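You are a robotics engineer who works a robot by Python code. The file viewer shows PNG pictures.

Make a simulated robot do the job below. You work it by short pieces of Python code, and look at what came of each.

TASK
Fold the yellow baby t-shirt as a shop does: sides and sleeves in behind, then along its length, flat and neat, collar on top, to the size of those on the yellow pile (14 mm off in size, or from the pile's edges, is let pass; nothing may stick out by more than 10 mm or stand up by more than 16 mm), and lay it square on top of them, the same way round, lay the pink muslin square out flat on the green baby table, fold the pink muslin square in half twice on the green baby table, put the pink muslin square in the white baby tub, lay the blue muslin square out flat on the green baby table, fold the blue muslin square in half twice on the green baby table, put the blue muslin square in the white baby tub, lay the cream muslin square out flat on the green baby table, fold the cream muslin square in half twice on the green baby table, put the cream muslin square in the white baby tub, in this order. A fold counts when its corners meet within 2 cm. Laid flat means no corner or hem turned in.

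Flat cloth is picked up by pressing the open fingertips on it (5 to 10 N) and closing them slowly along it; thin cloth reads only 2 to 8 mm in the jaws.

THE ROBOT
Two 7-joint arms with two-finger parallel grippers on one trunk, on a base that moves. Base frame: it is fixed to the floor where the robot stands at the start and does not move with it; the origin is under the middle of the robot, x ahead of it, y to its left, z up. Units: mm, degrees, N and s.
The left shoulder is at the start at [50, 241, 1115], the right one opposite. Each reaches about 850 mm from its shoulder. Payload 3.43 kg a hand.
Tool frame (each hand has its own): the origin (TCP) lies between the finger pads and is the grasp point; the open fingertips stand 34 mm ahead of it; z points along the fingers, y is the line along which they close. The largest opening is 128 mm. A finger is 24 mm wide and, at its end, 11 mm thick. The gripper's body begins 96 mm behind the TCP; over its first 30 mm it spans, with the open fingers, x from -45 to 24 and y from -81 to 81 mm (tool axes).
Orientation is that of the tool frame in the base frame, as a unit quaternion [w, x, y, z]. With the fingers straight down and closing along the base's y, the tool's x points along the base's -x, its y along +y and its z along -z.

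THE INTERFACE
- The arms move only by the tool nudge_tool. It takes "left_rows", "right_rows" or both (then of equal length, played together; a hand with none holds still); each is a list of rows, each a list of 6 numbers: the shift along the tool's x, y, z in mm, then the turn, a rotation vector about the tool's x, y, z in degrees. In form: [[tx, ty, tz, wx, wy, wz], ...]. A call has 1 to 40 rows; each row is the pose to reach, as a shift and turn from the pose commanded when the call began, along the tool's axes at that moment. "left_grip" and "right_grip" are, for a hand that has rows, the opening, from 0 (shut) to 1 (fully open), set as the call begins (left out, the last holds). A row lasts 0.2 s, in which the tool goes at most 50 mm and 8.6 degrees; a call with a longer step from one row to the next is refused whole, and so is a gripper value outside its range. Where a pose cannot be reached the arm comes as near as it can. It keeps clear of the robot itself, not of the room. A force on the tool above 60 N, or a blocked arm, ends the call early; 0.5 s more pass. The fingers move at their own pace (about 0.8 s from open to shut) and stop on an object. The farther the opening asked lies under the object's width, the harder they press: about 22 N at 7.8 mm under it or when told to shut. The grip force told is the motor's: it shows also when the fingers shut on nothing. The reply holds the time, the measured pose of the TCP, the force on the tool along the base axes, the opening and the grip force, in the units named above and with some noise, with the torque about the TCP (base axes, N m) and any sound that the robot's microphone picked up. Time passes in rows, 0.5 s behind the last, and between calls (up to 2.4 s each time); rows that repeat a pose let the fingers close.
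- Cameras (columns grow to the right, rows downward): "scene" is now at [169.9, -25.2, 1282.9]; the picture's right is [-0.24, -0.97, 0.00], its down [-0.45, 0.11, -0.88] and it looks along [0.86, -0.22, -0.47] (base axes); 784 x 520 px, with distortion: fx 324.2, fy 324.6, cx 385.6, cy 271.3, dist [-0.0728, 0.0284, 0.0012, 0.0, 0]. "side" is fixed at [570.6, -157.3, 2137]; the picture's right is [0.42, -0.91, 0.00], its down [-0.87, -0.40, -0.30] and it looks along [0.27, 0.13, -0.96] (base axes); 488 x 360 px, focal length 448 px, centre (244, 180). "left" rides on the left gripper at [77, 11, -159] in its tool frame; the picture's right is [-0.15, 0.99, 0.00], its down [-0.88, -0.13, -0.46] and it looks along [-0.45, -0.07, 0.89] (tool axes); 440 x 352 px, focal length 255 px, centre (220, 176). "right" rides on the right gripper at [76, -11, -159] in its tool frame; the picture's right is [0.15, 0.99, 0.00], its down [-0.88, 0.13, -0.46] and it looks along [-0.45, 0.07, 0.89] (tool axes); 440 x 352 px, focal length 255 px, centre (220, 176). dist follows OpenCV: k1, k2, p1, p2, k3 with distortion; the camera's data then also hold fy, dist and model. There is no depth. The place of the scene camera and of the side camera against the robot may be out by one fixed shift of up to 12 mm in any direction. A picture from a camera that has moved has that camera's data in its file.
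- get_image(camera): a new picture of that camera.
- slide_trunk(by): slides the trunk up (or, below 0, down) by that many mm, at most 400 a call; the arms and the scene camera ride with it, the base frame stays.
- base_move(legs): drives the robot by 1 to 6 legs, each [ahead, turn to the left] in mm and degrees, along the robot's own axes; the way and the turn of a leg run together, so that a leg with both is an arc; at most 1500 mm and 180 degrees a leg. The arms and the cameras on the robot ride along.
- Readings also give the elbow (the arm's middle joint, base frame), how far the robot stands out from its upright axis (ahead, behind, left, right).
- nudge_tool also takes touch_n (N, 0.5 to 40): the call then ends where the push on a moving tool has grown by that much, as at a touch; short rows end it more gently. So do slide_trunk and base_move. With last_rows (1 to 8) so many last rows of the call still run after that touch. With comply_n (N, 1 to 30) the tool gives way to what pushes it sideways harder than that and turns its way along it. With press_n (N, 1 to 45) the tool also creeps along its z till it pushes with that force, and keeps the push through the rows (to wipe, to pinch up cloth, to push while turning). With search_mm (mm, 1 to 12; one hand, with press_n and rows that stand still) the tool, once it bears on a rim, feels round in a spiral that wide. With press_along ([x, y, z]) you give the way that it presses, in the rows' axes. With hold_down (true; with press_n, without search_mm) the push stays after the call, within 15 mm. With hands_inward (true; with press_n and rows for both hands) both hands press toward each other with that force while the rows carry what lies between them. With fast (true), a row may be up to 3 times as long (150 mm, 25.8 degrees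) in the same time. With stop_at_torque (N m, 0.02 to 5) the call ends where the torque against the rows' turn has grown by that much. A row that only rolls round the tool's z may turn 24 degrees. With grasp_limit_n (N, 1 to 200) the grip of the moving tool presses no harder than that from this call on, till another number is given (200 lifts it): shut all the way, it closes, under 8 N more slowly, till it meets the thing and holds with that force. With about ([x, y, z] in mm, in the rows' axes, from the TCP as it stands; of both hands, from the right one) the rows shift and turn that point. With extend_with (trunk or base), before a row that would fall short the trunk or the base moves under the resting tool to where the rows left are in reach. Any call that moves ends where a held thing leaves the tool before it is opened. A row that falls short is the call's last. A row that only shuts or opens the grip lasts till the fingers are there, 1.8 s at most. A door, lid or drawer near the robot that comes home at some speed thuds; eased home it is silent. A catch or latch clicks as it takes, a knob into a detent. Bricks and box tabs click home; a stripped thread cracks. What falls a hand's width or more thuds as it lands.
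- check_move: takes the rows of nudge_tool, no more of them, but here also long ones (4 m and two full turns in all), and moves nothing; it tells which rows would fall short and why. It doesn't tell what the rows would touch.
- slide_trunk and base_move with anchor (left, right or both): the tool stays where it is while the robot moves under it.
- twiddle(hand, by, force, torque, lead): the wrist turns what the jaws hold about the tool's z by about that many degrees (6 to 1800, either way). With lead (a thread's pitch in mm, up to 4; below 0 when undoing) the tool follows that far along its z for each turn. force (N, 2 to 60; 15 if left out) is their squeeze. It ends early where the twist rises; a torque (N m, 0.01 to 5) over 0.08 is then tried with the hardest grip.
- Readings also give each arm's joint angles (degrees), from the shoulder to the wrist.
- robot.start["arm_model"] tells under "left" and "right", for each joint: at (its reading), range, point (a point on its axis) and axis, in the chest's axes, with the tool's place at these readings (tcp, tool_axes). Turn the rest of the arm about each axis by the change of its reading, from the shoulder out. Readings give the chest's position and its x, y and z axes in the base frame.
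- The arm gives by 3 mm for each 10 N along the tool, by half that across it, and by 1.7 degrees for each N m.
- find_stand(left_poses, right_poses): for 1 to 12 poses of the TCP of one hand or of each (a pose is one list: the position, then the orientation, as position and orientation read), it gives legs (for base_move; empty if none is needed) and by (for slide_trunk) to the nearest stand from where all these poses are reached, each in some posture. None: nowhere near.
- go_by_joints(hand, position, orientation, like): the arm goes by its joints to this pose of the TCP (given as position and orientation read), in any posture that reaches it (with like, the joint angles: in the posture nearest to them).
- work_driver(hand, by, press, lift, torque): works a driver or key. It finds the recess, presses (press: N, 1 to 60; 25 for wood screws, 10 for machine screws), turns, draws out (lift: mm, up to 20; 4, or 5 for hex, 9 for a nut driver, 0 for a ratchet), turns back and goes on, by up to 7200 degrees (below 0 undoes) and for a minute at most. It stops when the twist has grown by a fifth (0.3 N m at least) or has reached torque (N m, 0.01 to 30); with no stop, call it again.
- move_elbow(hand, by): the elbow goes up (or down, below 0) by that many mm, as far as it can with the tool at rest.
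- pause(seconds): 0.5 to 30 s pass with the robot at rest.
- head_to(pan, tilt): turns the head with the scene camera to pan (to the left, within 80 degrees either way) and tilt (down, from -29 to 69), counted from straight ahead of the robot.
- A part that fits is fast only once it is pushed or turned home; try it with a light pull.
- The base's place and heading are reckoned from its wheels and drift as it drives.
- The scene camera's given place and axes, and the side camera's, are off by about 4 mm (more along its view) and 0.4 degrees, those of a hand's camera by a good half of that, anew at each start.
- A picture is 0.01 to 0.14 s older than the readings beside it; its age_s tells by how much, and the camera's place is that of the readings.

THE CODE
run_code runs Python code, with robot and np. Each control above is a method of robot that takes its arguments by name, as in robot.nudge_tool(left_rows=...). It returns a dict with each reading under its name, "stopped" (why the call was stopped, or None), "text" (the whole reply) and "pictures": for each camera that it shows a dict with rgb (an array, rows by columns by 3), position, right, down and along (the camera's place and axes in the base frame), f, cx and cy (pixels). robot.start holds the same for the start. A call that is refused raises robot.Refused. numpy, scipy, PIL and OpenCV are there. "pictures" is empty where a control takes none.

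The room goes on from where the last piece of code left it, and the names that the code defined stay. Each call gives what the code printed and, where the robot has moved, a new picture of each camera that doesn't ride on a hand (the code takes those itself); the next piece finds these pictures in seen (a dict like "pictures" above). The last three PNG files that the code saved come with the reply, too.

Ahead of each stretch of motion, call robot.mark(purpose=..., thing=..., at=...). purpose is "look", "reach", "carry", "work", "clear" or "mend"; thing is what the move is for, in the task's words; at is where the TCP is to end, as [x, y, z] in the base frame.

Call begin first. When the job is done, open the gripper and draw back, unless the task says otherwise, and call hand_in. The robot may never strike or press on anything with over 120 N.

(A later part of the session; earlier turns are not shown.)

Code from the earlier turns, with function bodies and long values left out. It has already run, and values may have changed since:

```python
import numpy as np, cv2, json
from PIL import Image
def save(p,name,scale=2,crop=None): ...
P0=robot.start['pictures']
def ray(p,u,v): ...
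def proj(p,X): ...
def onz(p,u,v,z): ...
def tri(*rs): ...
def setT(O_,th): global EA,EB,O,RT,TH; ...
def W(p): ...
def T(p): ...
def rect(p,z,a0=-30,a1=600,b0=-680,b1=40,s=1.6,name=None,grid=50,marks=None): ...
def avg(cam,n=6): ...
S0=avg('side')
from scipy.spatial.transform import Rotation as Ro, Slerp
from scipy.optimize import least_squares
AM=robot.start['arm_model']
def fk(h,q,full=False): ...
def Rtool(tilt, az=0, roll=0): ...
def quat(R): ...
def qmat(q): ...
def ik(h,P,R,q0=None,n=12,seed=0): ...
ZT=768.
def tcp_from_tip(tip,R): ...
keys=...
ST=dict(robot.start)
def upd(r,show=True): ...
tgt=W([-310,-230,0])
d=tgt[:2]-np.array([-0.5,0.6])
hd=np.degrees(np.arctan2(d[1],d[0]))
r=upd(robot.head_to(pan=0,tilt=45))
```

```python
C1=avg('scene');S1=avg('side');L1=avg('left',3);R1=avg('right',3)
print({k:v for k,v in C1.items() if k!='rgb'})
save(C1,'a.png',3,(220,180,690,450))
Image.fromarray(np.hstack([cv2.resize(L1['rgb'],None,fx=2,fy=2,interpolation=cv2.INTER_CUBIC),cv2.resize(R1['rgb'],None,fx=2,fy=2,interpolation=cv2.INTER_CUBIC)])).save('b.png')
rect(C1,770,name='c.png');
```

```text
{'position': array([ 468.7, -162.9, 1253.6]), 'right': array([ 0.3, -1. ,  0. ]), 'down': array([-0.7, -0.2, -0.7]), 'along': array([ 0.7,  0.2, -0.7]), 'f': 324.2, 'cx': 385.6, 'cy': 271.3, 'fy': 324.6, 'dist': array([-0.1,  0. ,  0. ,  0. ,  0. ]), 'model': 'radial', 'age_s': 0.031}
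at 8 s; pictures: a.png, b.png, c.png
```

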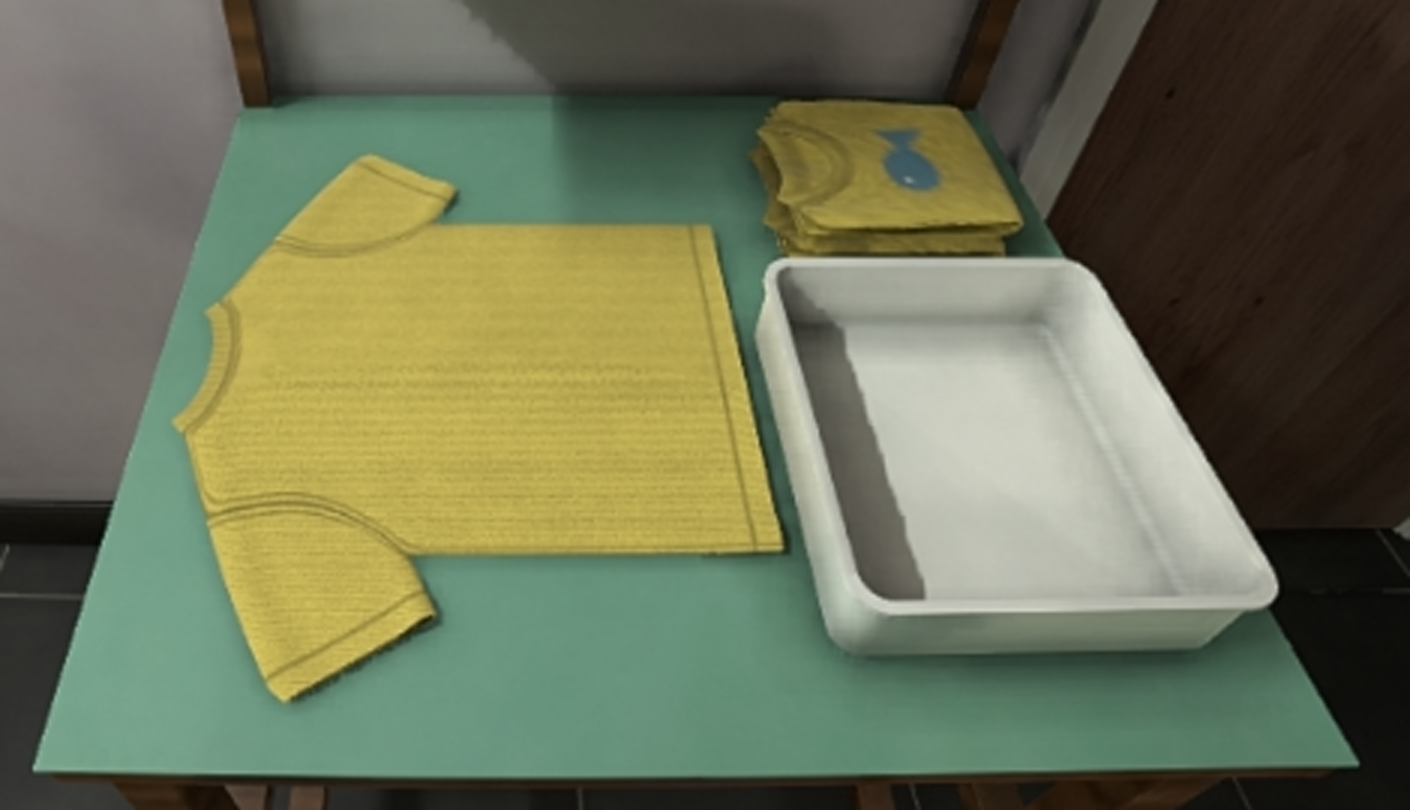

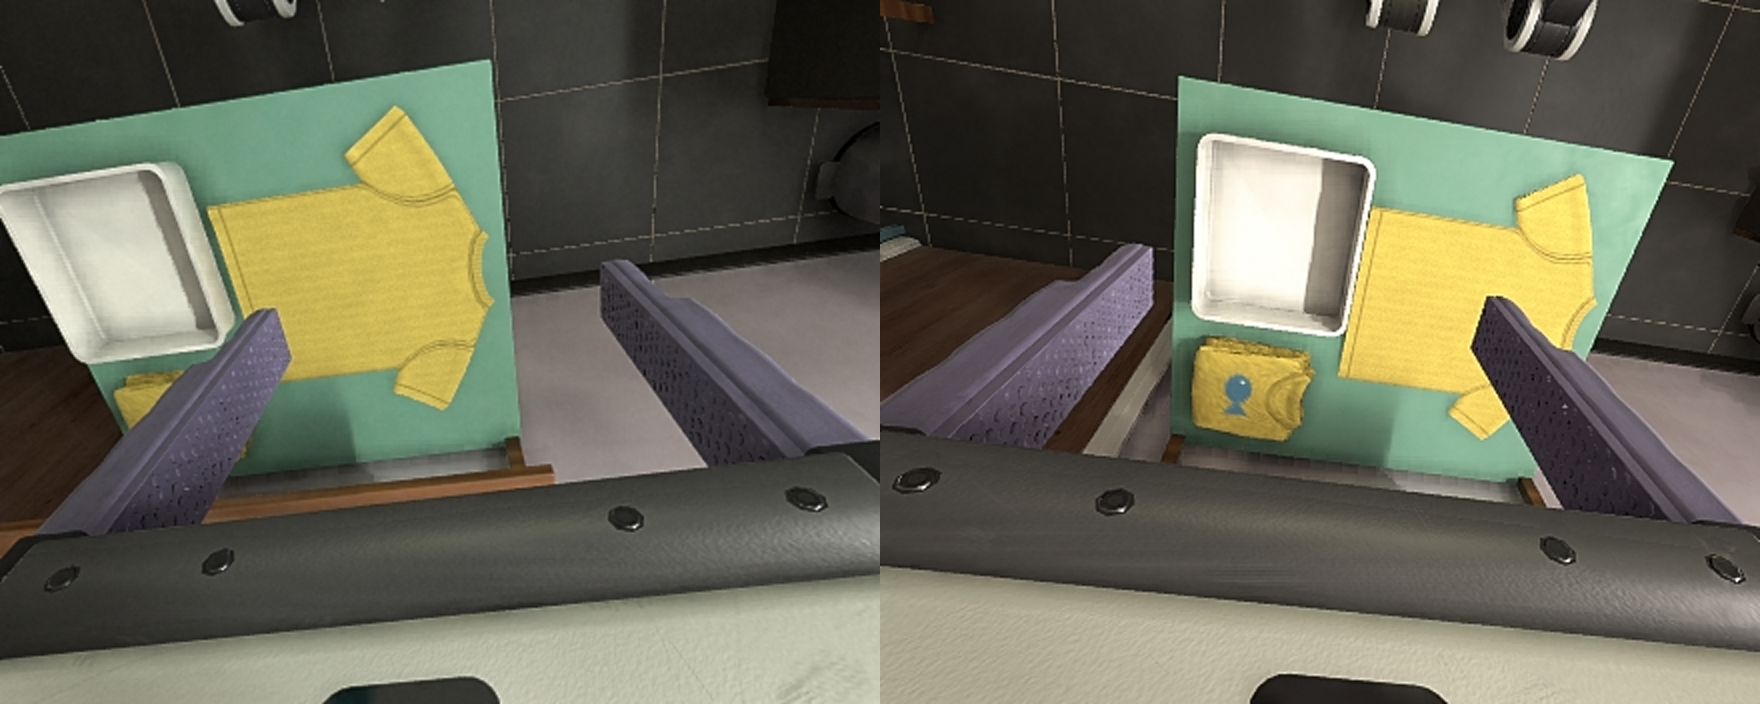

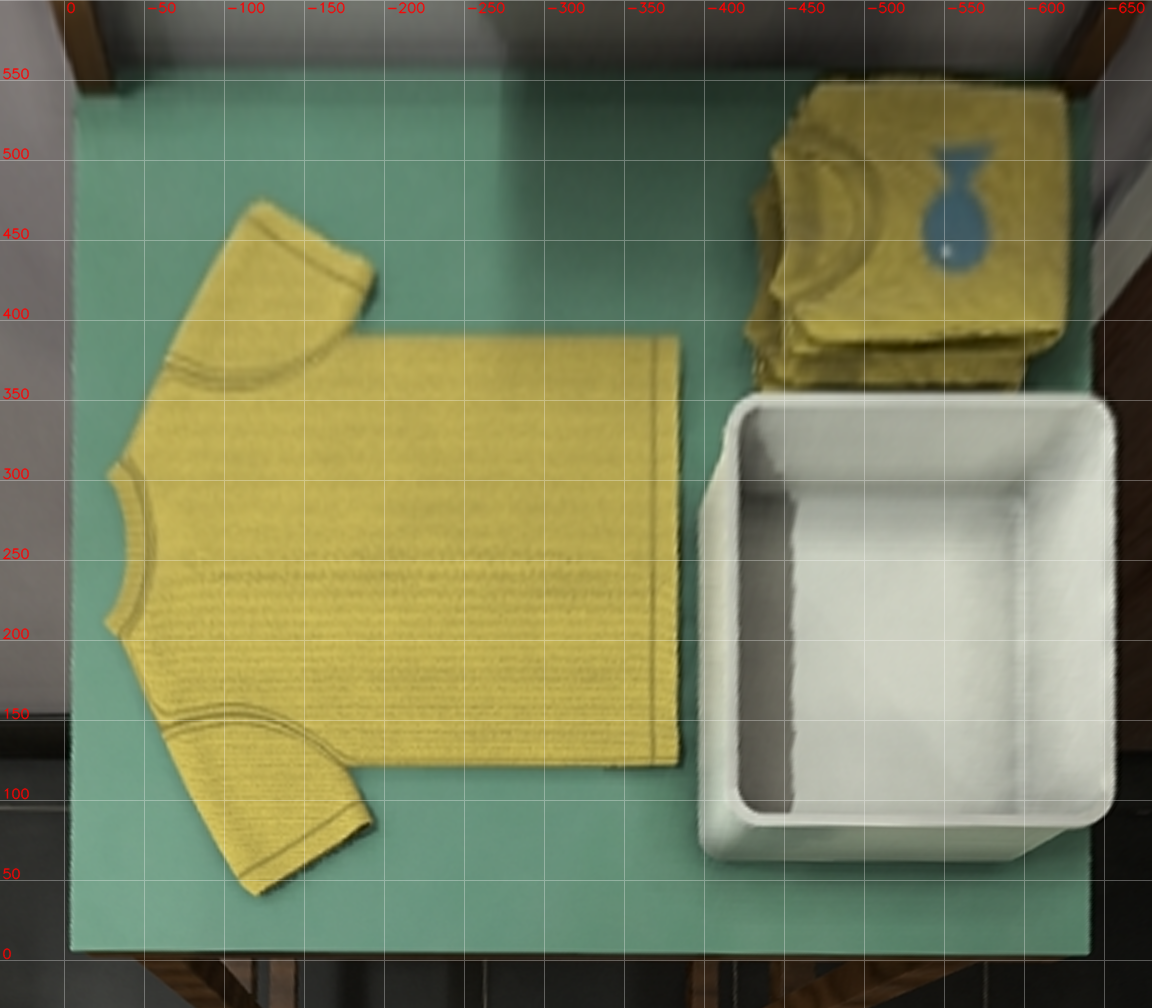

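```python
F={ # left(2x), right(2x,+880), scene(3x), side(4x)
'FL':((490,60),(1673,161),(33,771),(97,960)),
'FR':(None,(1179,75),(1359,765),(960,1099)),
'hemN':((208,207),(1373,207),(784,551),(622,883)),
'hemF':(None,(1338,375),(711,225),(661,546)),
'sNo':((396,106),(1582,174),(285,701),(260,940)),
'sNi':((344,156),(1515,199),(437,614),(365,893)),
'sFo':((444,410),(1483,440),(368,154),None),
'sFi':((394,392),(1448,411),(458,188),(434,466)),
'cN':((486,232),(1596,298),(173,423),(180,701)),
'cF':((494,303),None,(206,313),(203,582))}
def px(k):
    l,r,c,s=F[k]
    return (None if l is None else (l[0]/2,l[1]/2), None if r is None else ((r[0]-880)/2,r[1]/2), (220+c[0]/3,180+c[1]/3), None if s is None else (140+s[0]/4,50+s[1]/4))
for k in F:
    l,r,c,s=px(k); out=k
    if l and r:
        X,e=tri(ray(L1,*l),ray(R1,*r)); out+=f' hands {T(X)} {e}'
    for nm,p,uv in (('L',L1,l),('R',R1,r),('C',C1,c),('S',S1,s)):
        if uv: out+=f' {nm}{T(onz(p,*uv,770))[:2]}'
    print(out)
```

```text
FL hands [  7.3  -6.9 764.1] [4.9 4.9] L[12.4 -7.9] R[  2.4 -10.2] C[ 5.9 -4.3] S[-0.3 -1.3]
FR R[  -4.6 -644.2] C[   3.7 -640.4] S[  -2.2 -639.9]
hemN hands [ 118.8 -383.2  768.9] [3.3 3.3] L[ 122.  -383.2] R[ 115.3 -383.1] C[ 122.  -383.5] S[ 114.2 -379.6]
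hemF R[ 378.6 -388.3] C[ 389.6 -384.8] S[ 380.9 -379.3]
sNo hands [  38.7 -121.9  771.7] [4.2 4.2] L[  42.9 -122.5] R[  34.5 -120.7] C[  40.7 -120. ] S[  32.1 -118.3]
sNi hands [  83.2 -196.2  766.6] [4.9 4.9] L[  87.9 -196.1] R[  77.8 -197.4] C[  86.7 -193.4] S[  77.9 -190. ]
sFo hands [ 467.9 -127.7  775.5] [2.8 2.8] L[ 474.9 -128.4] R[ 468.3 -125.6] C[ 475.3 -122. ]
sFi hands [ 424.9 -198.7  770.8] [4.8 4.8] L[ 430.9 -199.5] R[ 419.8 -199.2] C[ 432.4 -195.6] S[ 420.2 -191.2]
cN hands [202.9 -33.  766.6] [4.8 4.8] L[207.  -33.5] R[196.8 -35.6] C[209.6 -25.9] S[200.5 -25.3]
cF L[308.  -33.1] C[301.6 -27.4] S[297.  -25.2]
at 8 s; pictures: none, as the robot has not moved
```

```python
def pose(h):  # measured TCP pose in the table frame
    return T(ST[h+'_position']), RT.T@qmat(ST[h+'_orientation'])
def tip(h):
    p,R=pose(h); return p+34*R[:,2]
def lowtip(R,w=0):  # how far the lowest finger corner lies under the tip centre
    return 12*abs(R[2,0])+(w/2+11)*abs(R[2,1])
from scipy.interpolate import PchipInterpolator, CubicSpline
CMD={}
def cmdpose(h): return CMD[h] if CMD.get(h) is not None else pose(h)
def sample(h,wps,s):
    # wps: list of (tip,R); s in [0,len(wps)]
    p0,R0=cmdpose(h)
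    P=np.array([p0+34*R0[:,2]]+[np.array(w[0],float) for w in wps]); Rs=[R0]+[w[1] for w in wps]
    t=np.arange(len(P))
    Pi=PchipInterpolator(t,P)(s) if len(P)>2 else P[0]+np.outer(s,P[1]-P[0])
    Ri=Slerp(t,Ro.from_matrix(Rs))(np.clip(s,0,t[-1])).as_matrix()
    return Pi-34*Ri[:,:,2],Ri
def plan(left=None,right=None,v=35,w=7,ease=True,hold=0,nmin=2):
    hs={h:x for h,x in (('left',left),('right',right)) if x is not None}
    n=len(next(iter(hs.values()))); s=np.linspace(0,n,200*n+1); cost=np.zeros(len(s)-1)
    for h,x in hs.items():
        P,R=sample(h,x,s)
        dp=np.linalg.norm(np.diff(P,axis=0),axis=1)/v
        dr=np.degrees((Ro.from_matrix(R[:-1]).inv()*Ro.from_matrix(R[1:])).magnitude())/w
        cost=np.maximum(cost,np.maximum(dp,dr))
    c=np.r_[0,np.cumsum(cost+1e-9)]; tot=c[-1]
    if ease:
        N=max(nmin,int(np.ceil(tot))+2); wt=np.ones(N); 
        if N>=4: wt[0]=.5;wt[-1]=.3;wt[-2]=.7
        elif N==3: wt=np.array([.7,1,.5])
    else:
        N=max(nmin,int(np.ceil(tot))); wt=np.ones(N)
    u=np.cumsum(wt)/wt.sum()*tot; si=np.interp(u,c,s); si=np.r_[si,[n]*hold]
    out={};ends={}
    for h,x in hs.items():
        P,R=sample(h,x,si); p0,R0=cmdpose(h)
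        out[h+'_rows']=[[float(round(a,2)) for a in np.r_[R0.T@(p-p0),np.degrees(Ro.from_matrix(R0.T@r).as_rotvec())]] for p,r in zip(P,R)]
        ends[h]=(P[-1],R[-1])
    return out,ends
def status(hs=('left','right')):
    for h in hs:
        p,R=pose(h); print(h,'tip',tip(h),'z',R[:,2].round(2).tolist(),'w',ST[h+'_width'],'gf',ST[h+'_grip_force'],'F',np.array(ST[h+'_ft_force'])@RT,'q',np.round(ST[h+'_joint angles']).tolist(),'el',T(ST[h+'_elbow']).round())
def move(left=None,right=None,lg=None,rg=None,v=35,w=7,ease=True,hold=0,nmin=2,quiet=False,**kw):
    rows,ends=plan(left,right,v,w,ease,hold,nmin)
    if lg is not None: rows['left_grip']=float(lg/128)
    if rg is not None: rows['right_grip']=float(rg/128)
    r=upd(robot.nudge_tool(**rows,**kw))
    for h in ends:
        err=np.linalg.norm(pose(h)[0]-ends[h][0])
        CMD[h]=ends[h] if (not r['stopped'] and 'press_n' not in kw and err<4) else None
        if err>4 and not quiet: print(h,'off by',round(err,1))
    ex=[l for l in r['text'].split('\n') if l.split(':')[0] not in robot.start]
    if ex: print(ex)
    if not quiet: status(ends.keys())
    return r
def check(left=None,right=None,**kw):
    rows,ends=plan(left,right,**kw); print(len(next(iter(rows.values()))),'rows:',robot.check_move(**rows)['text'])
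def mark(purpose,thing,tip_,R=None):
    p=np.array(tip_,float)-(34*R[:,2] if R is not None else np.array([0,0,-34.]))
    robot.mark(purpose=purpose,thing=thing,at=[float(round(x,1)) for x in W(p)])
RL=Rtool(25); 
for roll in (90,-90):
    check(right=[((128,-368,860),Rtool(0,0,roll))])
    print(roll,ik('right',np.array([128,-368,860+34])-T(ST['chest position']),Rtool(0,0,roll),q0=[50,30,-60,100,50,-90,50],n=1))
check(left=[((45,-122,860),RL)])
print(ik('left',tcp_from_tip([45,-122,860],RL)-T(ST['chest position']),RL,q0=[50,30,-60,100,50,-90,50],n=1))
status()
```

```text
15 rows: every row is in reach
90 (np.float64(0.03823658930955701), np.float64(0.6136354659744231), array([ 84.1,  37.5, -80. , 106.6,  87.3, -97.5, 158.6]))
15 rows: right hand would fall short: row 11, 12, 13, 14, 15 (row 11: joint 6, 7 at its end (1 is at the shoulder); short by 32.0 mm and 7.0 degrees; another posture of the arm reaches the last pose; with extend_with the robot looks for a place from which the rows are in reach)
-90 (np.float64(0.010848229575783833), np.float64(0.33756213250561057), array([ 96.7,  37.9, -95.6, 106.6,  94.7, -87.1, -21.6]))
14 rows: every row is in reach
(np.float64(0.009565966482773705), np.float64(0.6945949026761158), array([ 93.9,  32. , -96.1, 142.6,  65.4, -93.9, 110.7]))
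left tip [ 110.2  -80.3 1245.6] z [-0.0, -0.0, -1.0] w 128.0 gf 0.0 F [-0.2 -0.9  0.4] q [159.0, 10.0, -138.0, 59.0, -22.0, 110.0, -149.0] el [-131.   55. 1397.]
right tip [  63.6 -463.4 1274.8] z [0.0, 0.0, -1.0] w 128.0 gf 0.2 F [-0.7 -0.1  0. ] q [168.0, 20.0, -143.0, 65.0, -26.0, 115.0, -156.0] el [-182. -561. 1401.]
at 8 s; pictures: scene, side
```

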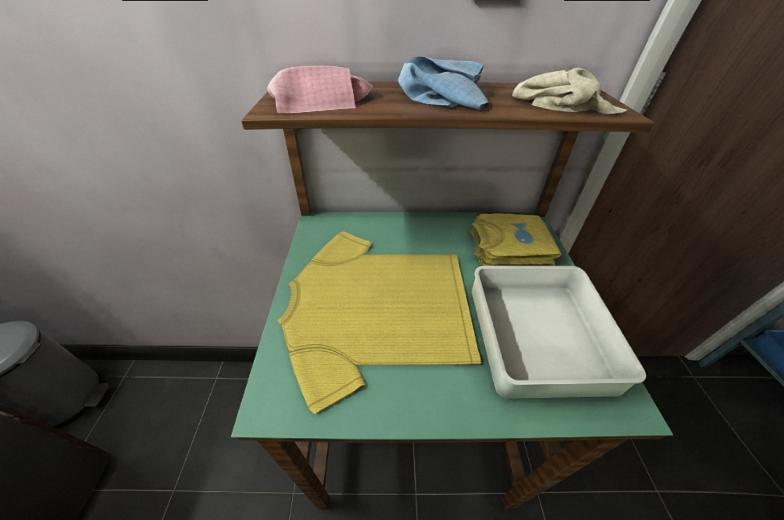

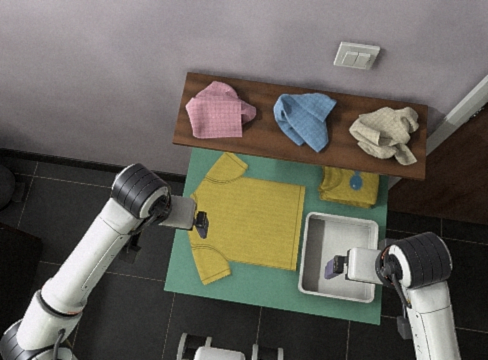

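```python
RL=Rtool(22); RR=Rtool(0,0,90)
mark('reach','yellow baby t-shirt',(52,-122,768),RL)
move(left=[((52,-122,815),RL)],right=[((126,-366,815),RR)],lg=36,rg=36,v=42,w=7.5)
def hands(name='a.png',n=2):
    global LH,RH
    LH=avg('left',n);RH=avg('right',n)
    Image.fromarray(np.hstack([cv2.resize(p['rgb'],None,fx=2,fy=2,interpolation=cv2.INTER_CUBIC) for p in (LH,RH)])).save(name)
hands()
Image.fromarray(np.hstack([rect(LH,770,a0=-30,a1=170,b0=-220,b1=10,s=3.5,grid=20),rect(RH,770,a0=30,a1=230,b0=-480,b1=-260,s=3.5,grid=20)])).save('b.png')
```

```text
["left joints allow a turn about the tool's z of: [130.0, -260.0]", "right joints allow a turn about the tool's z of: [200.0, -150.0]"]
left tip [  52.4 -122.2  814.6] z [0.38, 0.0, -0.93] w 35.6 gf 0.0 F [-0.7 -0.1  0.7] q [126.0, 14.0, -134.0, 138.0, -113.0, 54.0, -54.0] el [  -2.   80. 1282.]
right tip [ 126.  -366.3  814.9] z [-0.0, -0.0, -1.0] w 35.6 gf 0.0 F [-0.3  0.1  0.9] q [115.0, 29.0, -127.0, 106.0, -74.0, 62.0, -24.0] el [   0. -603. 1220.]
at 11 s; pictures: scene, side, a.png, b.png
```

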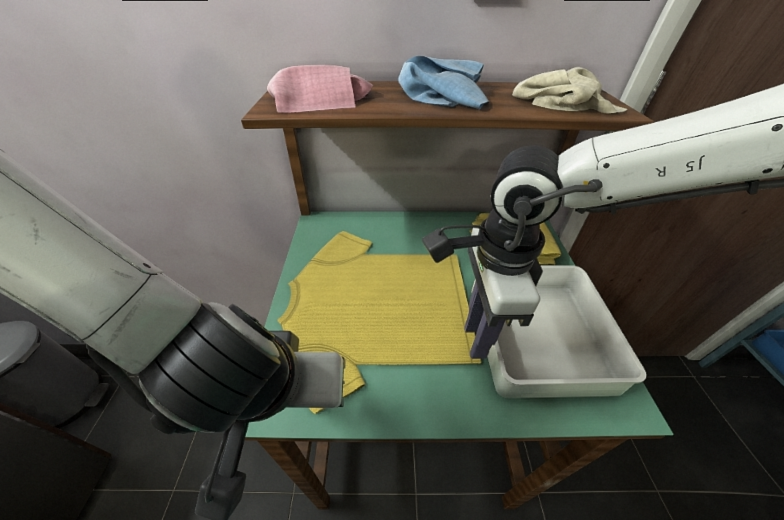

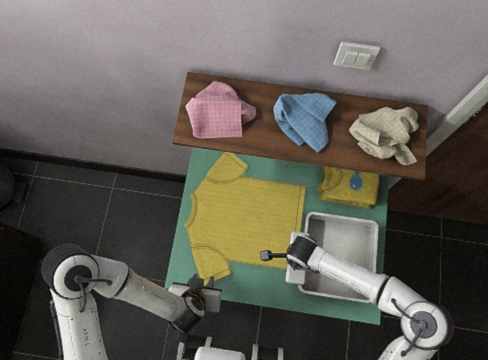

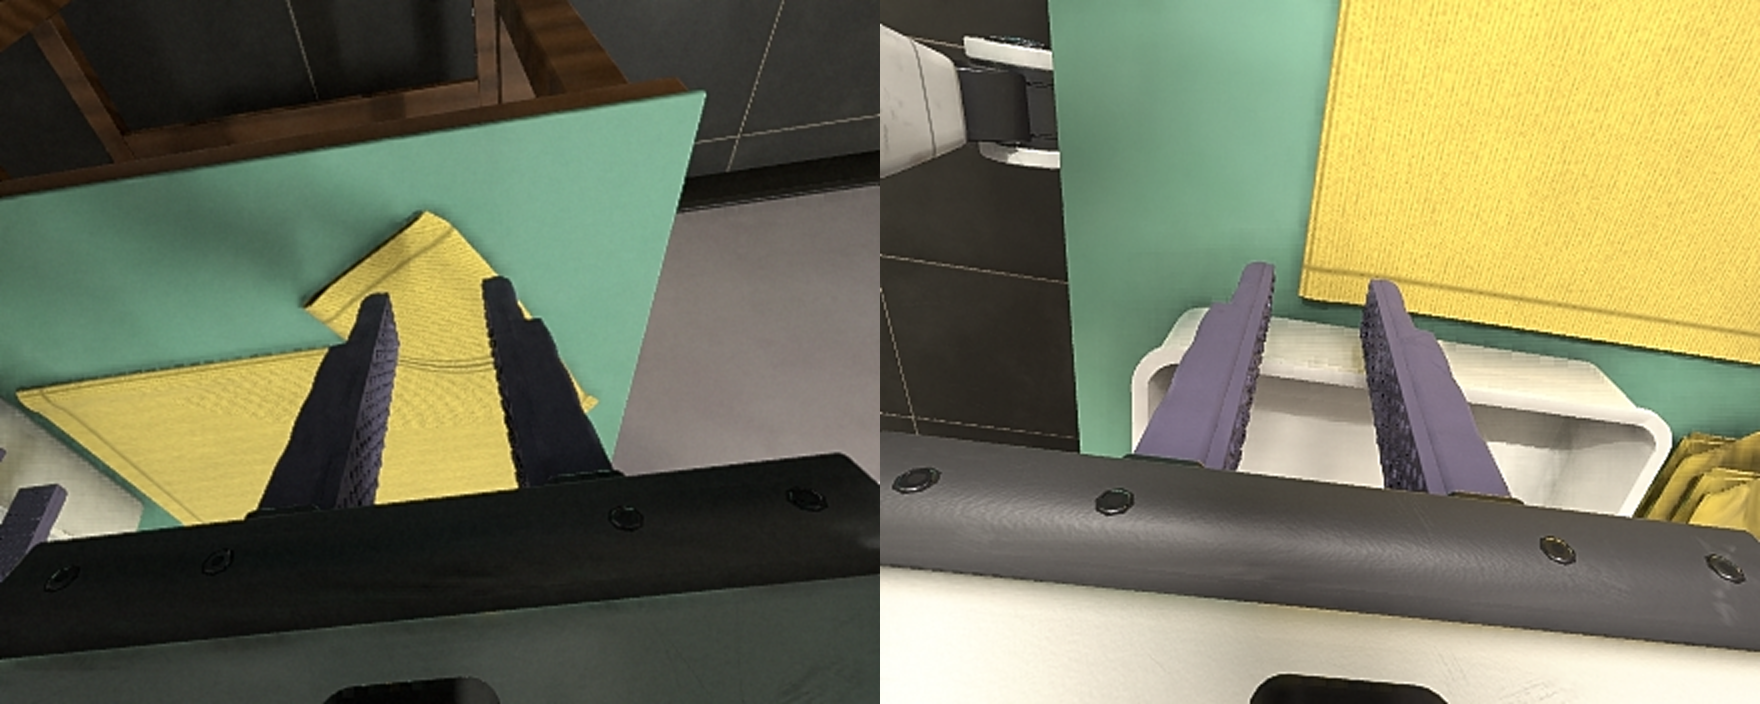

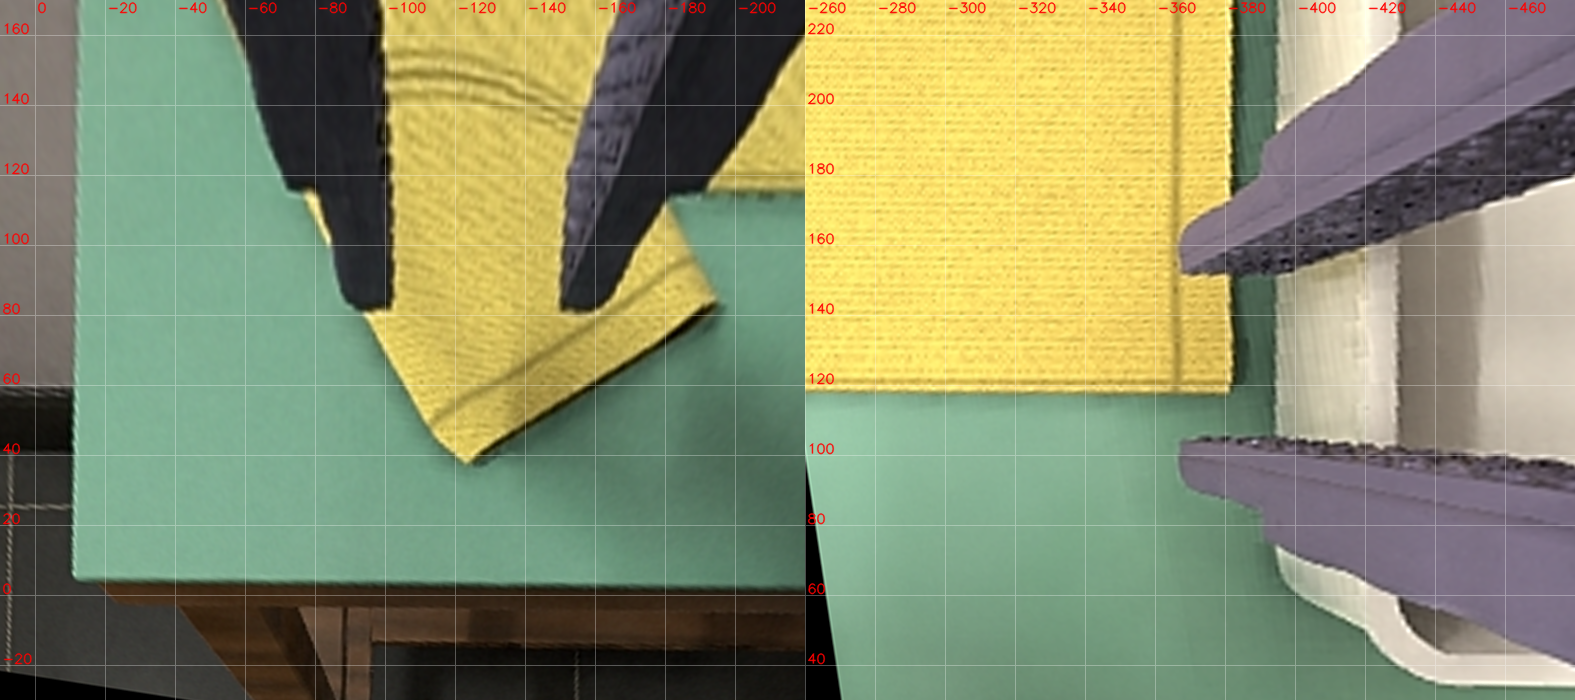

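```python
mark('reach','yellow baby t-shirt',(126,-367,768),RR)
move(left=[((63,-119,784),RL)],right=[((126,-367,778),RR)],lg=30,rg=30,v=20)
r=move(left=[((63,-119,766),RL)],right=[((126,-367,758),RR)],v=2.5,ease=False,touch_n=5)
print(r['text'])
```

```text
["left joints allow a turn about the tool's z of: [130.0, -270.0]", "right joints allow a turn about the tool's z of: [200.0, -150.0]"]
left tip [  64.2 -119.   783.6] z [0.38, 0.0, -0.93] w 29.6 gf 0.1 F [ 0.6 -0.6  0.6] q [114.0, 19.0, -132.0, 135.0, -120.0, 61.0, -57.0] el [  21.  105. 1225.]
right tip [ 126.2 -367.1  778.3] z [-0.0, -0.0, -1.0] w 29.6 gf 0.0 F [ 0.8 -0.7  0.2] q [108.0, 30.0, -126.0, 105.0, -80.0, 61.0, -22.0] el [  10. -604. 1191.]
STOPPED: stopped in row 9 (right hand): the force on the tool changed by as much as was asked; the commanded pose now lies on the row's line, as far along as the tool got
right off by 4.7
["left joints allow a turn about the tool's z of: [130.0, -280.0]", "right joints allow a turn about the tool's z of: [200.0, -150.0]", "stopped in row 9 (right hand): the force on the tool changed by as much as was asked; the commanded pose now lies on the row's line, as far along as the tool got"]
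left tip [  63.6 -119.   767.9] z [0.38, 0.0, -0.93] w 29.6 gf 0.2 F [ 0.5 -0.4 -0.4] q [108.0, 21.0, -130.0, 134.0, -124.0, 64.0, -58.0] el [  29.  113. 1197.]
right tip [ 126.8 -367.   762.6] z [-0.0, -0.0, -1.0] w 29.6 gf 0.0 F [-1.  -0.2  2. ] q [106.0, 29.0, -126.0, 104.0, -82.0, 60.0, -22.0] el [  14. -601. 1183.]
t: 14.5
left_position: [627.5, -6.7, 799.4]
left_orientation: [0.19, -0.138, 0.972, 0.028]
left_ft_force: [0.6, -0.2, -0.4]
left_ft_torque: [0.04, -0.05, 0.18]
left_width: 29.6
left_grip_force: 0.2
left_joint angles: [108.4, 20.9, -130.5, 134.1, -124.2, 64.3, -57.6]
left_elbow: [541.0, 210.0, 1197.0]
right_position: [770.3, -223.2, 796.6]
right_orientation: [0.0, 0.599, 0.801, -0.001]
right_ft_force: [-0.9, -0.5, 2.0]
right_ft_torque: [-0.14, -0.17, 0.14]
right_width: 29.6
right_grip_force: 0.0
right_joint angles: [106.2, 28.8, -126.4, 104.4, -81.8, 59.6, -21.5]
right_elbow: [728.0, -480.0, 1183.0]
left joints allow a turn about the tool's z of: [130.0, -280.0]
right joints allow a turn about the tool's z of: [200.0, -150.0]
trunk travel left (down, up): [-287.0, 114.0]
robot x, y, heading: [314.5, -207.6, 16.4]
stands out: [500.0, 280.0, 410.0, 450.0]
chest position: [314.1, -207.7, 1116.0]
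chest axes: [[0.9604, 0.2786, 0.0002], [-0.2786, 0.9604, 0.0], [-0.0002, -0.0001, 1.0]]
head pan, tilt: [0.0, 45.0]
stopped in row 9 (right hand): the force on the tool changed by as much as was asked; the commanded pose now lies on the row's line, as far along as the tool got
at 15 s; pictures: scene, side
```

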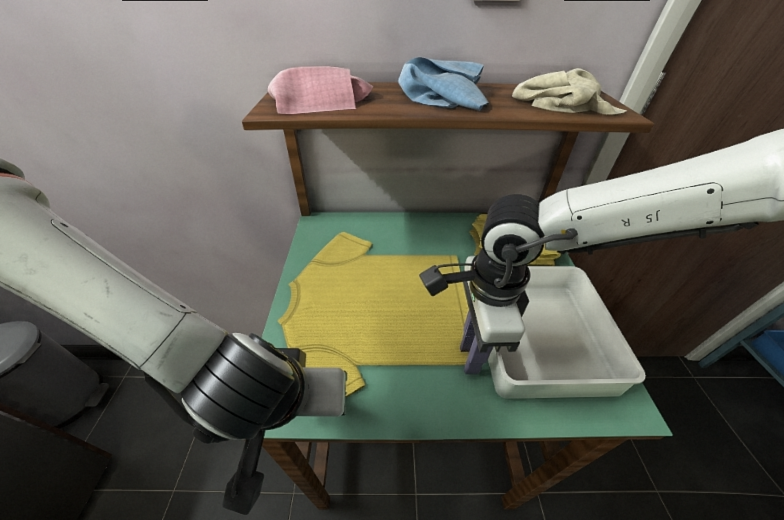

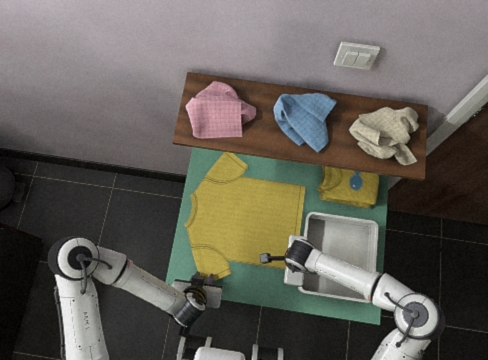

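```python
Z6=[0,0,0,0,0,0]
def still(hs,n,lg=None,rg=None,quiet=False,**kw):
    a={h+'_rows':[Z6]*n for h in hs}
    if lg is not None: a['left_grip']=float(lg/128)
    if rg is not None: a['right_grip']=float(rg/128)
    r=upd(robot.nudge_tool(**a,**kw))
    if 'press_n' in kw:
        for h in hs: CMD[h]=None
    ex=[l for l in r['text'].split('\n') if l.split(':')[0] not in robot.start and 'joints allow' not in l]
    if ex: print(ex)
    if not quiet: print('t',ST['t']); status(hs)
    return r
B=('left','right')
still(B,4,press_n=7)
hands('a.png')
still(B,6,lg=0,rg=0,press_n=7,grasp_limit_n=25)
hands('b.png')
```

```text
['left_mean force: [-1.98, -0.08, 5.44]', 'right_mean force: [-1.12, -0.88, 5.36]']
t 15.5
left tip [  64.4 -119.2  766.4] z [0.38, -0.0, -0.93] w 29.2 gf 0.0 F [-2.8  0.9  8.9] q [108.0, 21.0, -131.0, 134.0, -125.0, 64.0, -58.0] el [  29.  113. 1195.]
right tip [ 126.7 -367.2  762. ] z [0.0, -0.0, -1.0] w 29.2 gf 0.2 F [-1.6 -0.7  7.2] q [106.0, 29.0, -126.0, 104.0, -82.0, 59.0, -21.0] el [  14. -601. 1182.]
['left_mean force: [-1.23, -2.42, 6.62]', 'right_mean force: [0.61, 0.38, 7.07]']
t 21.8
left tip [  64.9 -120.3  766.3] z [0.38, -0.01, -0.93] w 2.8 gf 6.3 F [-2.3 -1.6  8.8] q [108.0, 21.0, -130.0, 134.0, -124.0, 64.0, -58.0] el [  29.  114. 1194.]
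right tip [ 128.5 -366.9  762.1] z [0.01, -0.0, -1.0] w 2.4 gf 21.9 F [0.9 0.2 5.5] q [106.0, 29.0, -126.0, 105.0, -83.0, 59.0, -21.0] el [  14. -602. 1182.]
at 22 s; pictures: scene, side, a.png, b.png
```

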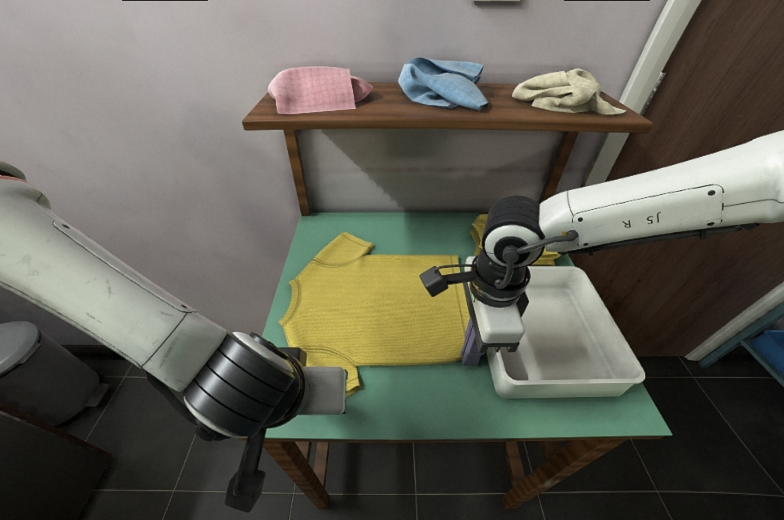

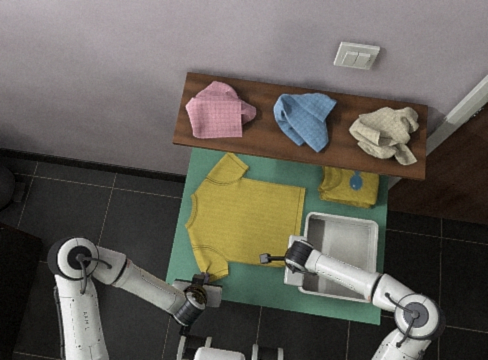

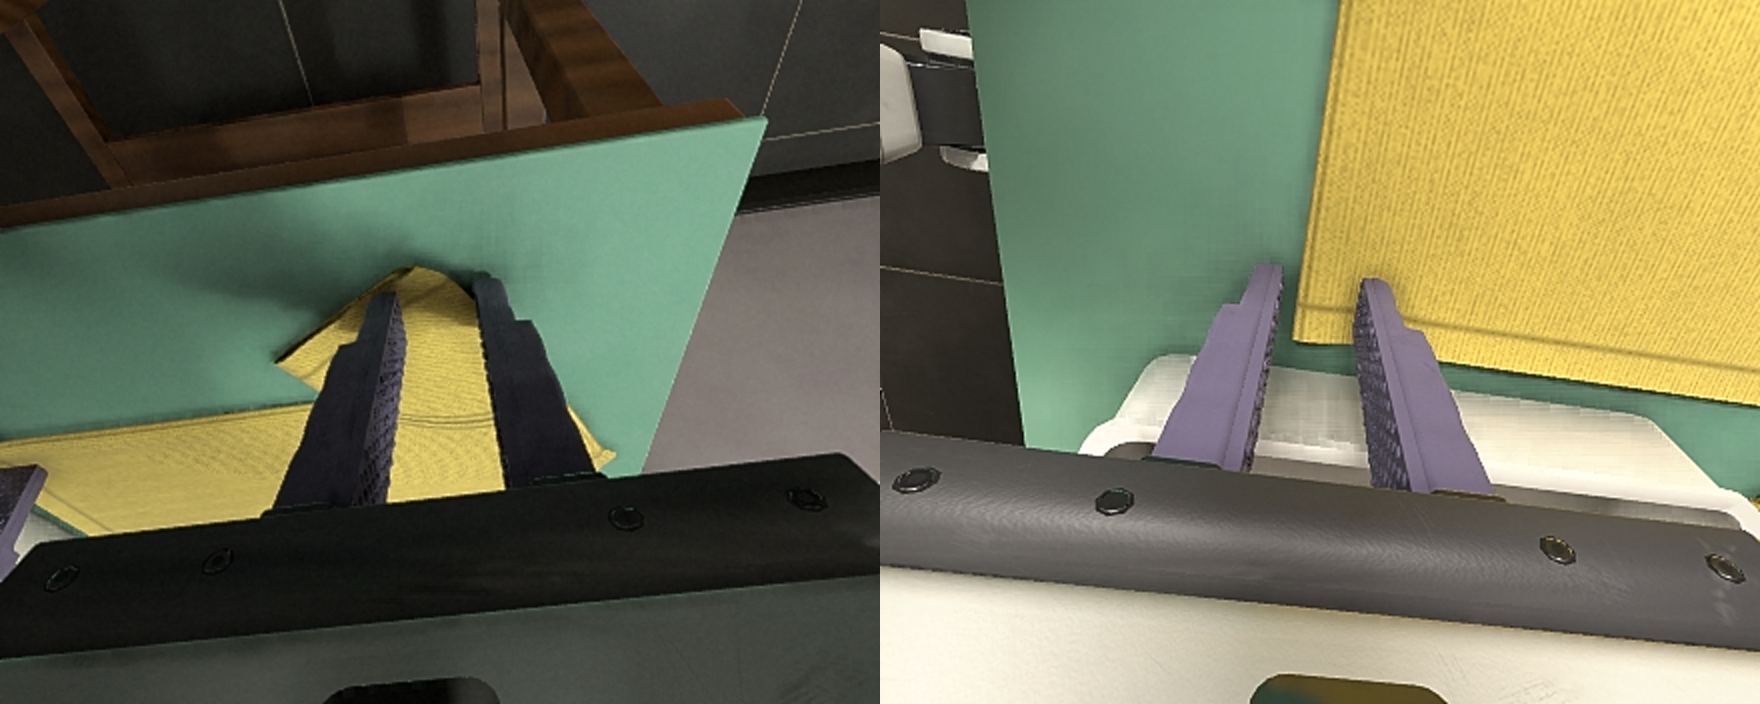

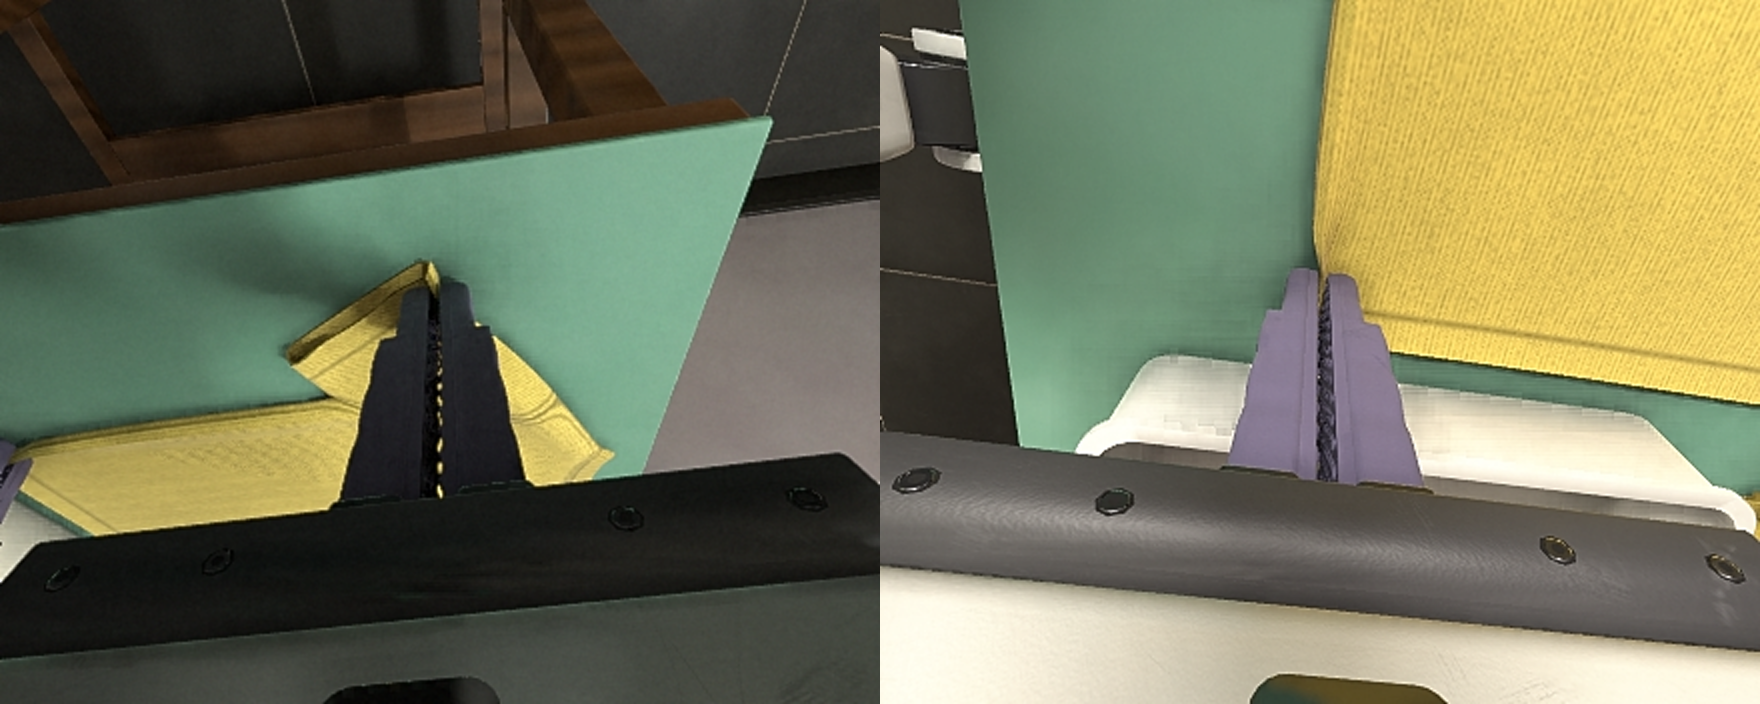

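```python
def camtool(h,p):
    P,R=np.array(ST[h+'_position']),qmat(ST[h+'_orientation'])
    return R.T@(p['position']-P), R.T@np.c_[p['right'],p['down'],p['along']]
CT={'left':camtool('left',LH),'right':camtool('right',RH)}
def mkcam(h,tipT,RTl):
    P=W(tcp_from_tip(tipT,RTl));R=RT@RTl; o,A=CT[h]; A=R@A
    return dict(position=P+R@o,right=A[:,0],down=A[:,1],along=A[:,2],f=255.1,cx=220.,cy=176.)
Lhov=mkcam('left',[52.4,-122.2,814.6],Rtool(22.1)); Rhov=mkcam('right',[126,-366.3,814.9],RR)
obs=[]
for k in F:
    l,r_,c,s=px(k)
    for nm,p,uv in (('left',L1,l),('right',R1,r_),('scene',C1,c),('side',S1,s)):
        if uv: obs.append((nm,p,k,uv))
for k,uv in {'FL':(706,91),'sNo':(424,211),'sNi':(304,305),'hemN':(17,392),'cN':(598,403)}.items(): obs.append(('left',Lhov,k,(uv[0]/2,uv[1]/2)))
obs.append(('right',Rhov,'hemN',((1299-880)/2,297/2)))
obs.append(('left',LH,'FL',(772/2,118/2)))
def corr(p,c):
    A=np.c_[p['right'],p['down'],p['along']]; A2=A@Ro.from_rotvec(np.radians(c[3:])).as_matrix()
    q=dict(p); q['position']=np.array(p['position'])+A@c[:3]; q['right'],q['down'],q['along']=A2[:,0],A2[:,1],A2[:,2]; return q
names=list(F); cams=['left','right','scene','side']
sig={'left':[2.5,2.5,3,.25,.25,.25],'right':[2.5,2.5,3,.25,.25,.25],'scene':[6,6,8,.4,.4,.4],'side':[10,10,10,.4,.4,.6]}
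zz={k:(762 if k in('FL','FR') else 765) for k in names}
x0=np.r_[np.zeros(24),np.ravel([T(onz(C1,*px(k)[2],765))[:2] for k in names])]
def res(x):
    cc=dict(zip(cams,x[:24].reshape(4,6))); X={k:W([*x[24+2*i:26+2*i],zz[k]]) for i,k in enumerate(names)}
    r=[(proj(corr(p,cc[n]),X[k])[0]-uv)/0.7 for n,p,k,uv in obs]
    return np.r_[np.ravel(r),np.ravel([cc[n]/sig[n] for n in cams])]
s=least_squares(res,x0,loss='soft_l1'); CC=dict(zip(cams,s.x[:24].reshape(4,6)))
for n in cams: print(n,CC[n].round(2).tolist())
for i,k in enumerate(names): print(k,s.x[24+2*i:26+2*i])
print(np.sqrt(np.mean(s.fun[:2*len(obs)]**2))*.7)
# check fingertips
for h,p in (('left',LH),('right',RH)):
    P,R=pose(h); w=ST[h+'_width']
    pts=[W(P+R@np.array([12,y,34])) for y in(-w/2,w/2)]
    print(h,proj(p,pts)*2,proj(corr(p,CC[h]),pts)*2)
Cn=avg('scene',3); P,R=pose('right')
pts=[W(P+R@np.array([x,y,34])) for x in(-12,12) for y in(-12,12)]
im=cv2.resize(Cn['rgb'][330:390,440:510],None,fx=12,fy=12,interpolation=cv2.INTER_CUBIC)
for cam,col in((Cn,(255,0,0)),(corr(Cn,CC['scene']),(0,255,255))):
    for u,v in proj(cam,pts): cv2.circle(im,(int((u-440)*12),int((v-330)*12)),4,col,-1)
Image.fromarray(im).save('a.png')
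rect(corr(Cn,CC['scene']),765,name='b.png');
```

```text
left [0.82, -1.93, -2.56, 0.31, -0.03, -0.04]
right [-0.46, 0.8, 1.25, -0.11, -0.05, -0.04]
scene [-0.29, 6.13, 1.88, -0.06, 0.33, 0.03]
side [3.39, -0.09, 2.27, 0.08, 0.16, 0.25]
FL [ 4.5 -6.2]
FR [  -0.6 -646.2]
hemN [ 117.8 -385.3]
hemF [ 384.6 -388.1]
sNo [  36.7 -122.9]
sNi [  82.1 -195.4]
sFo [ 471.4 -126.3]
sFi [ 426.3 -198.9]
cN [205.  -30.3]
cF [301.4 -31.1]
0.44956447846067293
left [[431.1 276.9]
 [438.1 275.9]] [[429.4 285.5]
 [436.4 284.5]]
right [[440.  275.5]
 [446.  276.4]] [[441.7 272. ]
 [447.7 272.9]]
at 22 s; pictures: a.png, b.png
```

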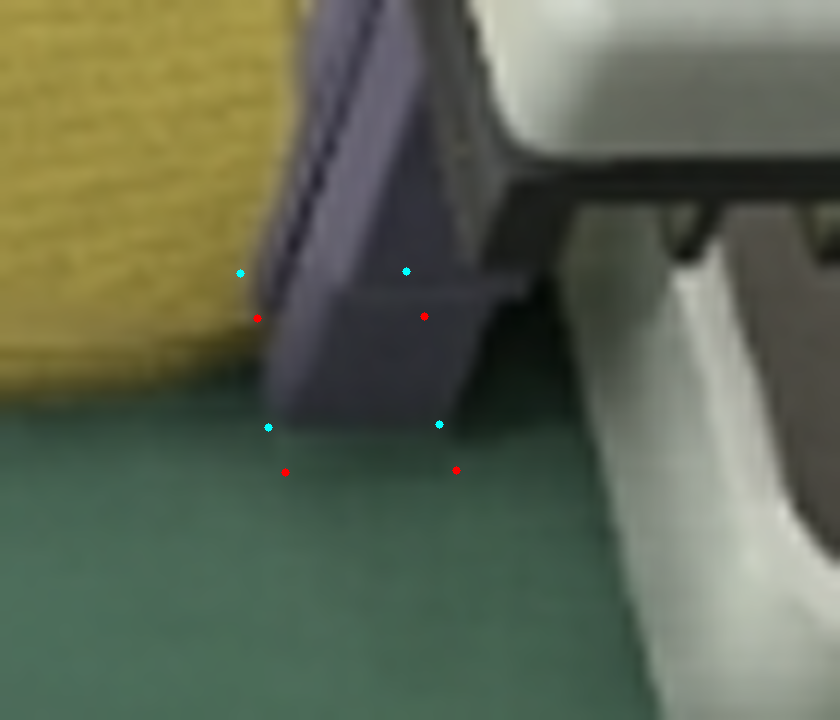

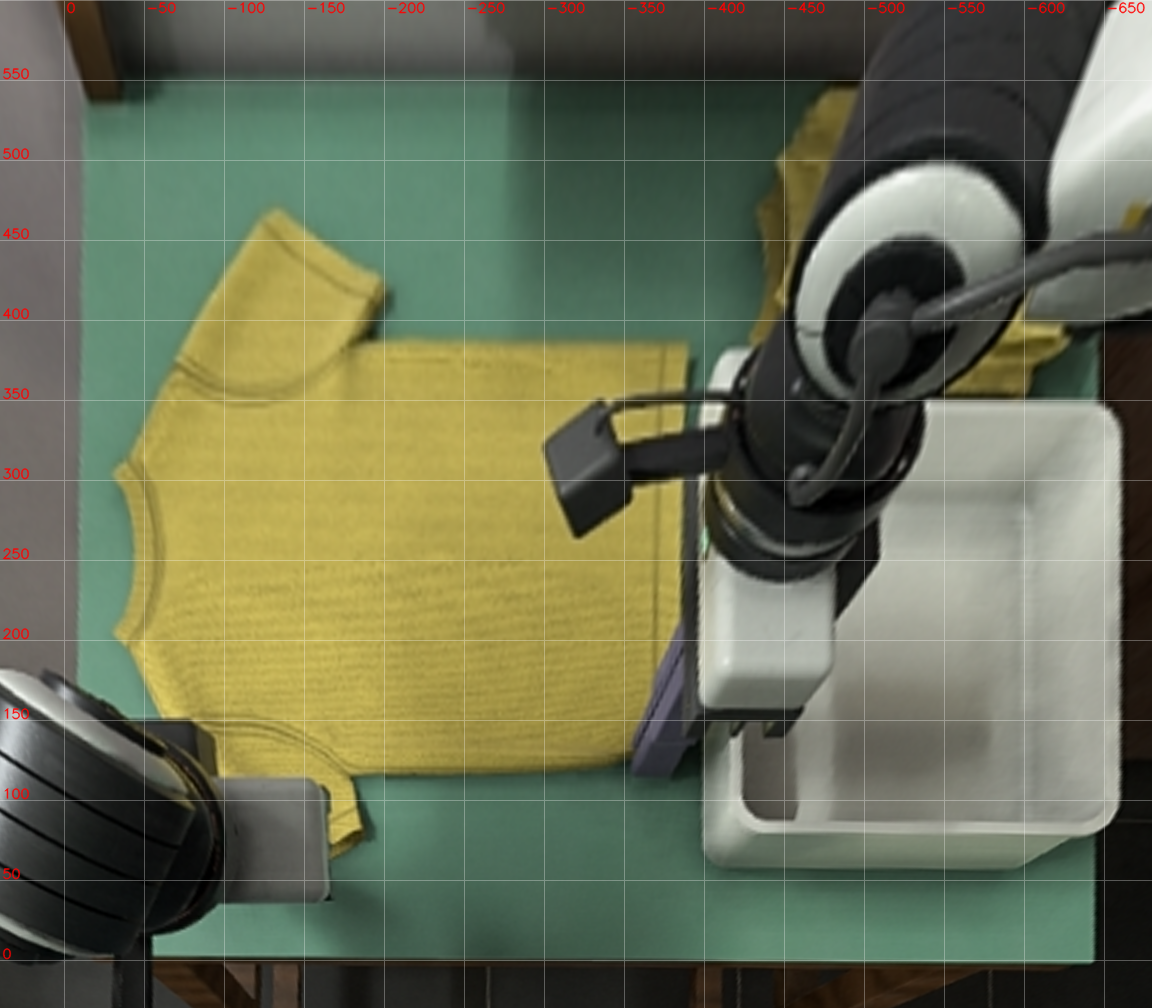

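```python
ZT=762.
def cam(n,k=3): return corr(avg(n,k),CC[n])
C1c,R1c,S1c,L1c=corr(C1,CC['scene']),corr(R1,CC['right']),corr(S1,CC['side']),corr(L1,CC['left'])
X,e=tri(ray(C1c,220+908/3,180+180/3),ray(S1c,140+856/4,50+543/4),ray(R1c,(1243-880)/2,381/2)); print('eye',T(X),e)
kw=dict(a0=310,a1=530,b0=-630,b1=-400,s=2.6,grid=20)
zp=float(T(X)[2])
Image.fromarray(np.hstack([rect(p,zp,**kw) for p in (C1c,R1c,S1c)])).save('a.png')
save(C1,'b.png',12,(460,205,570,275))
save(R1,'c.png',12,(148,160,225,228))
```

```text
eye [ 399.4 -533.7  795.8] [0.8 0.4 1.2]
at 22 s; pictures: a.png, b.png, c.png
```

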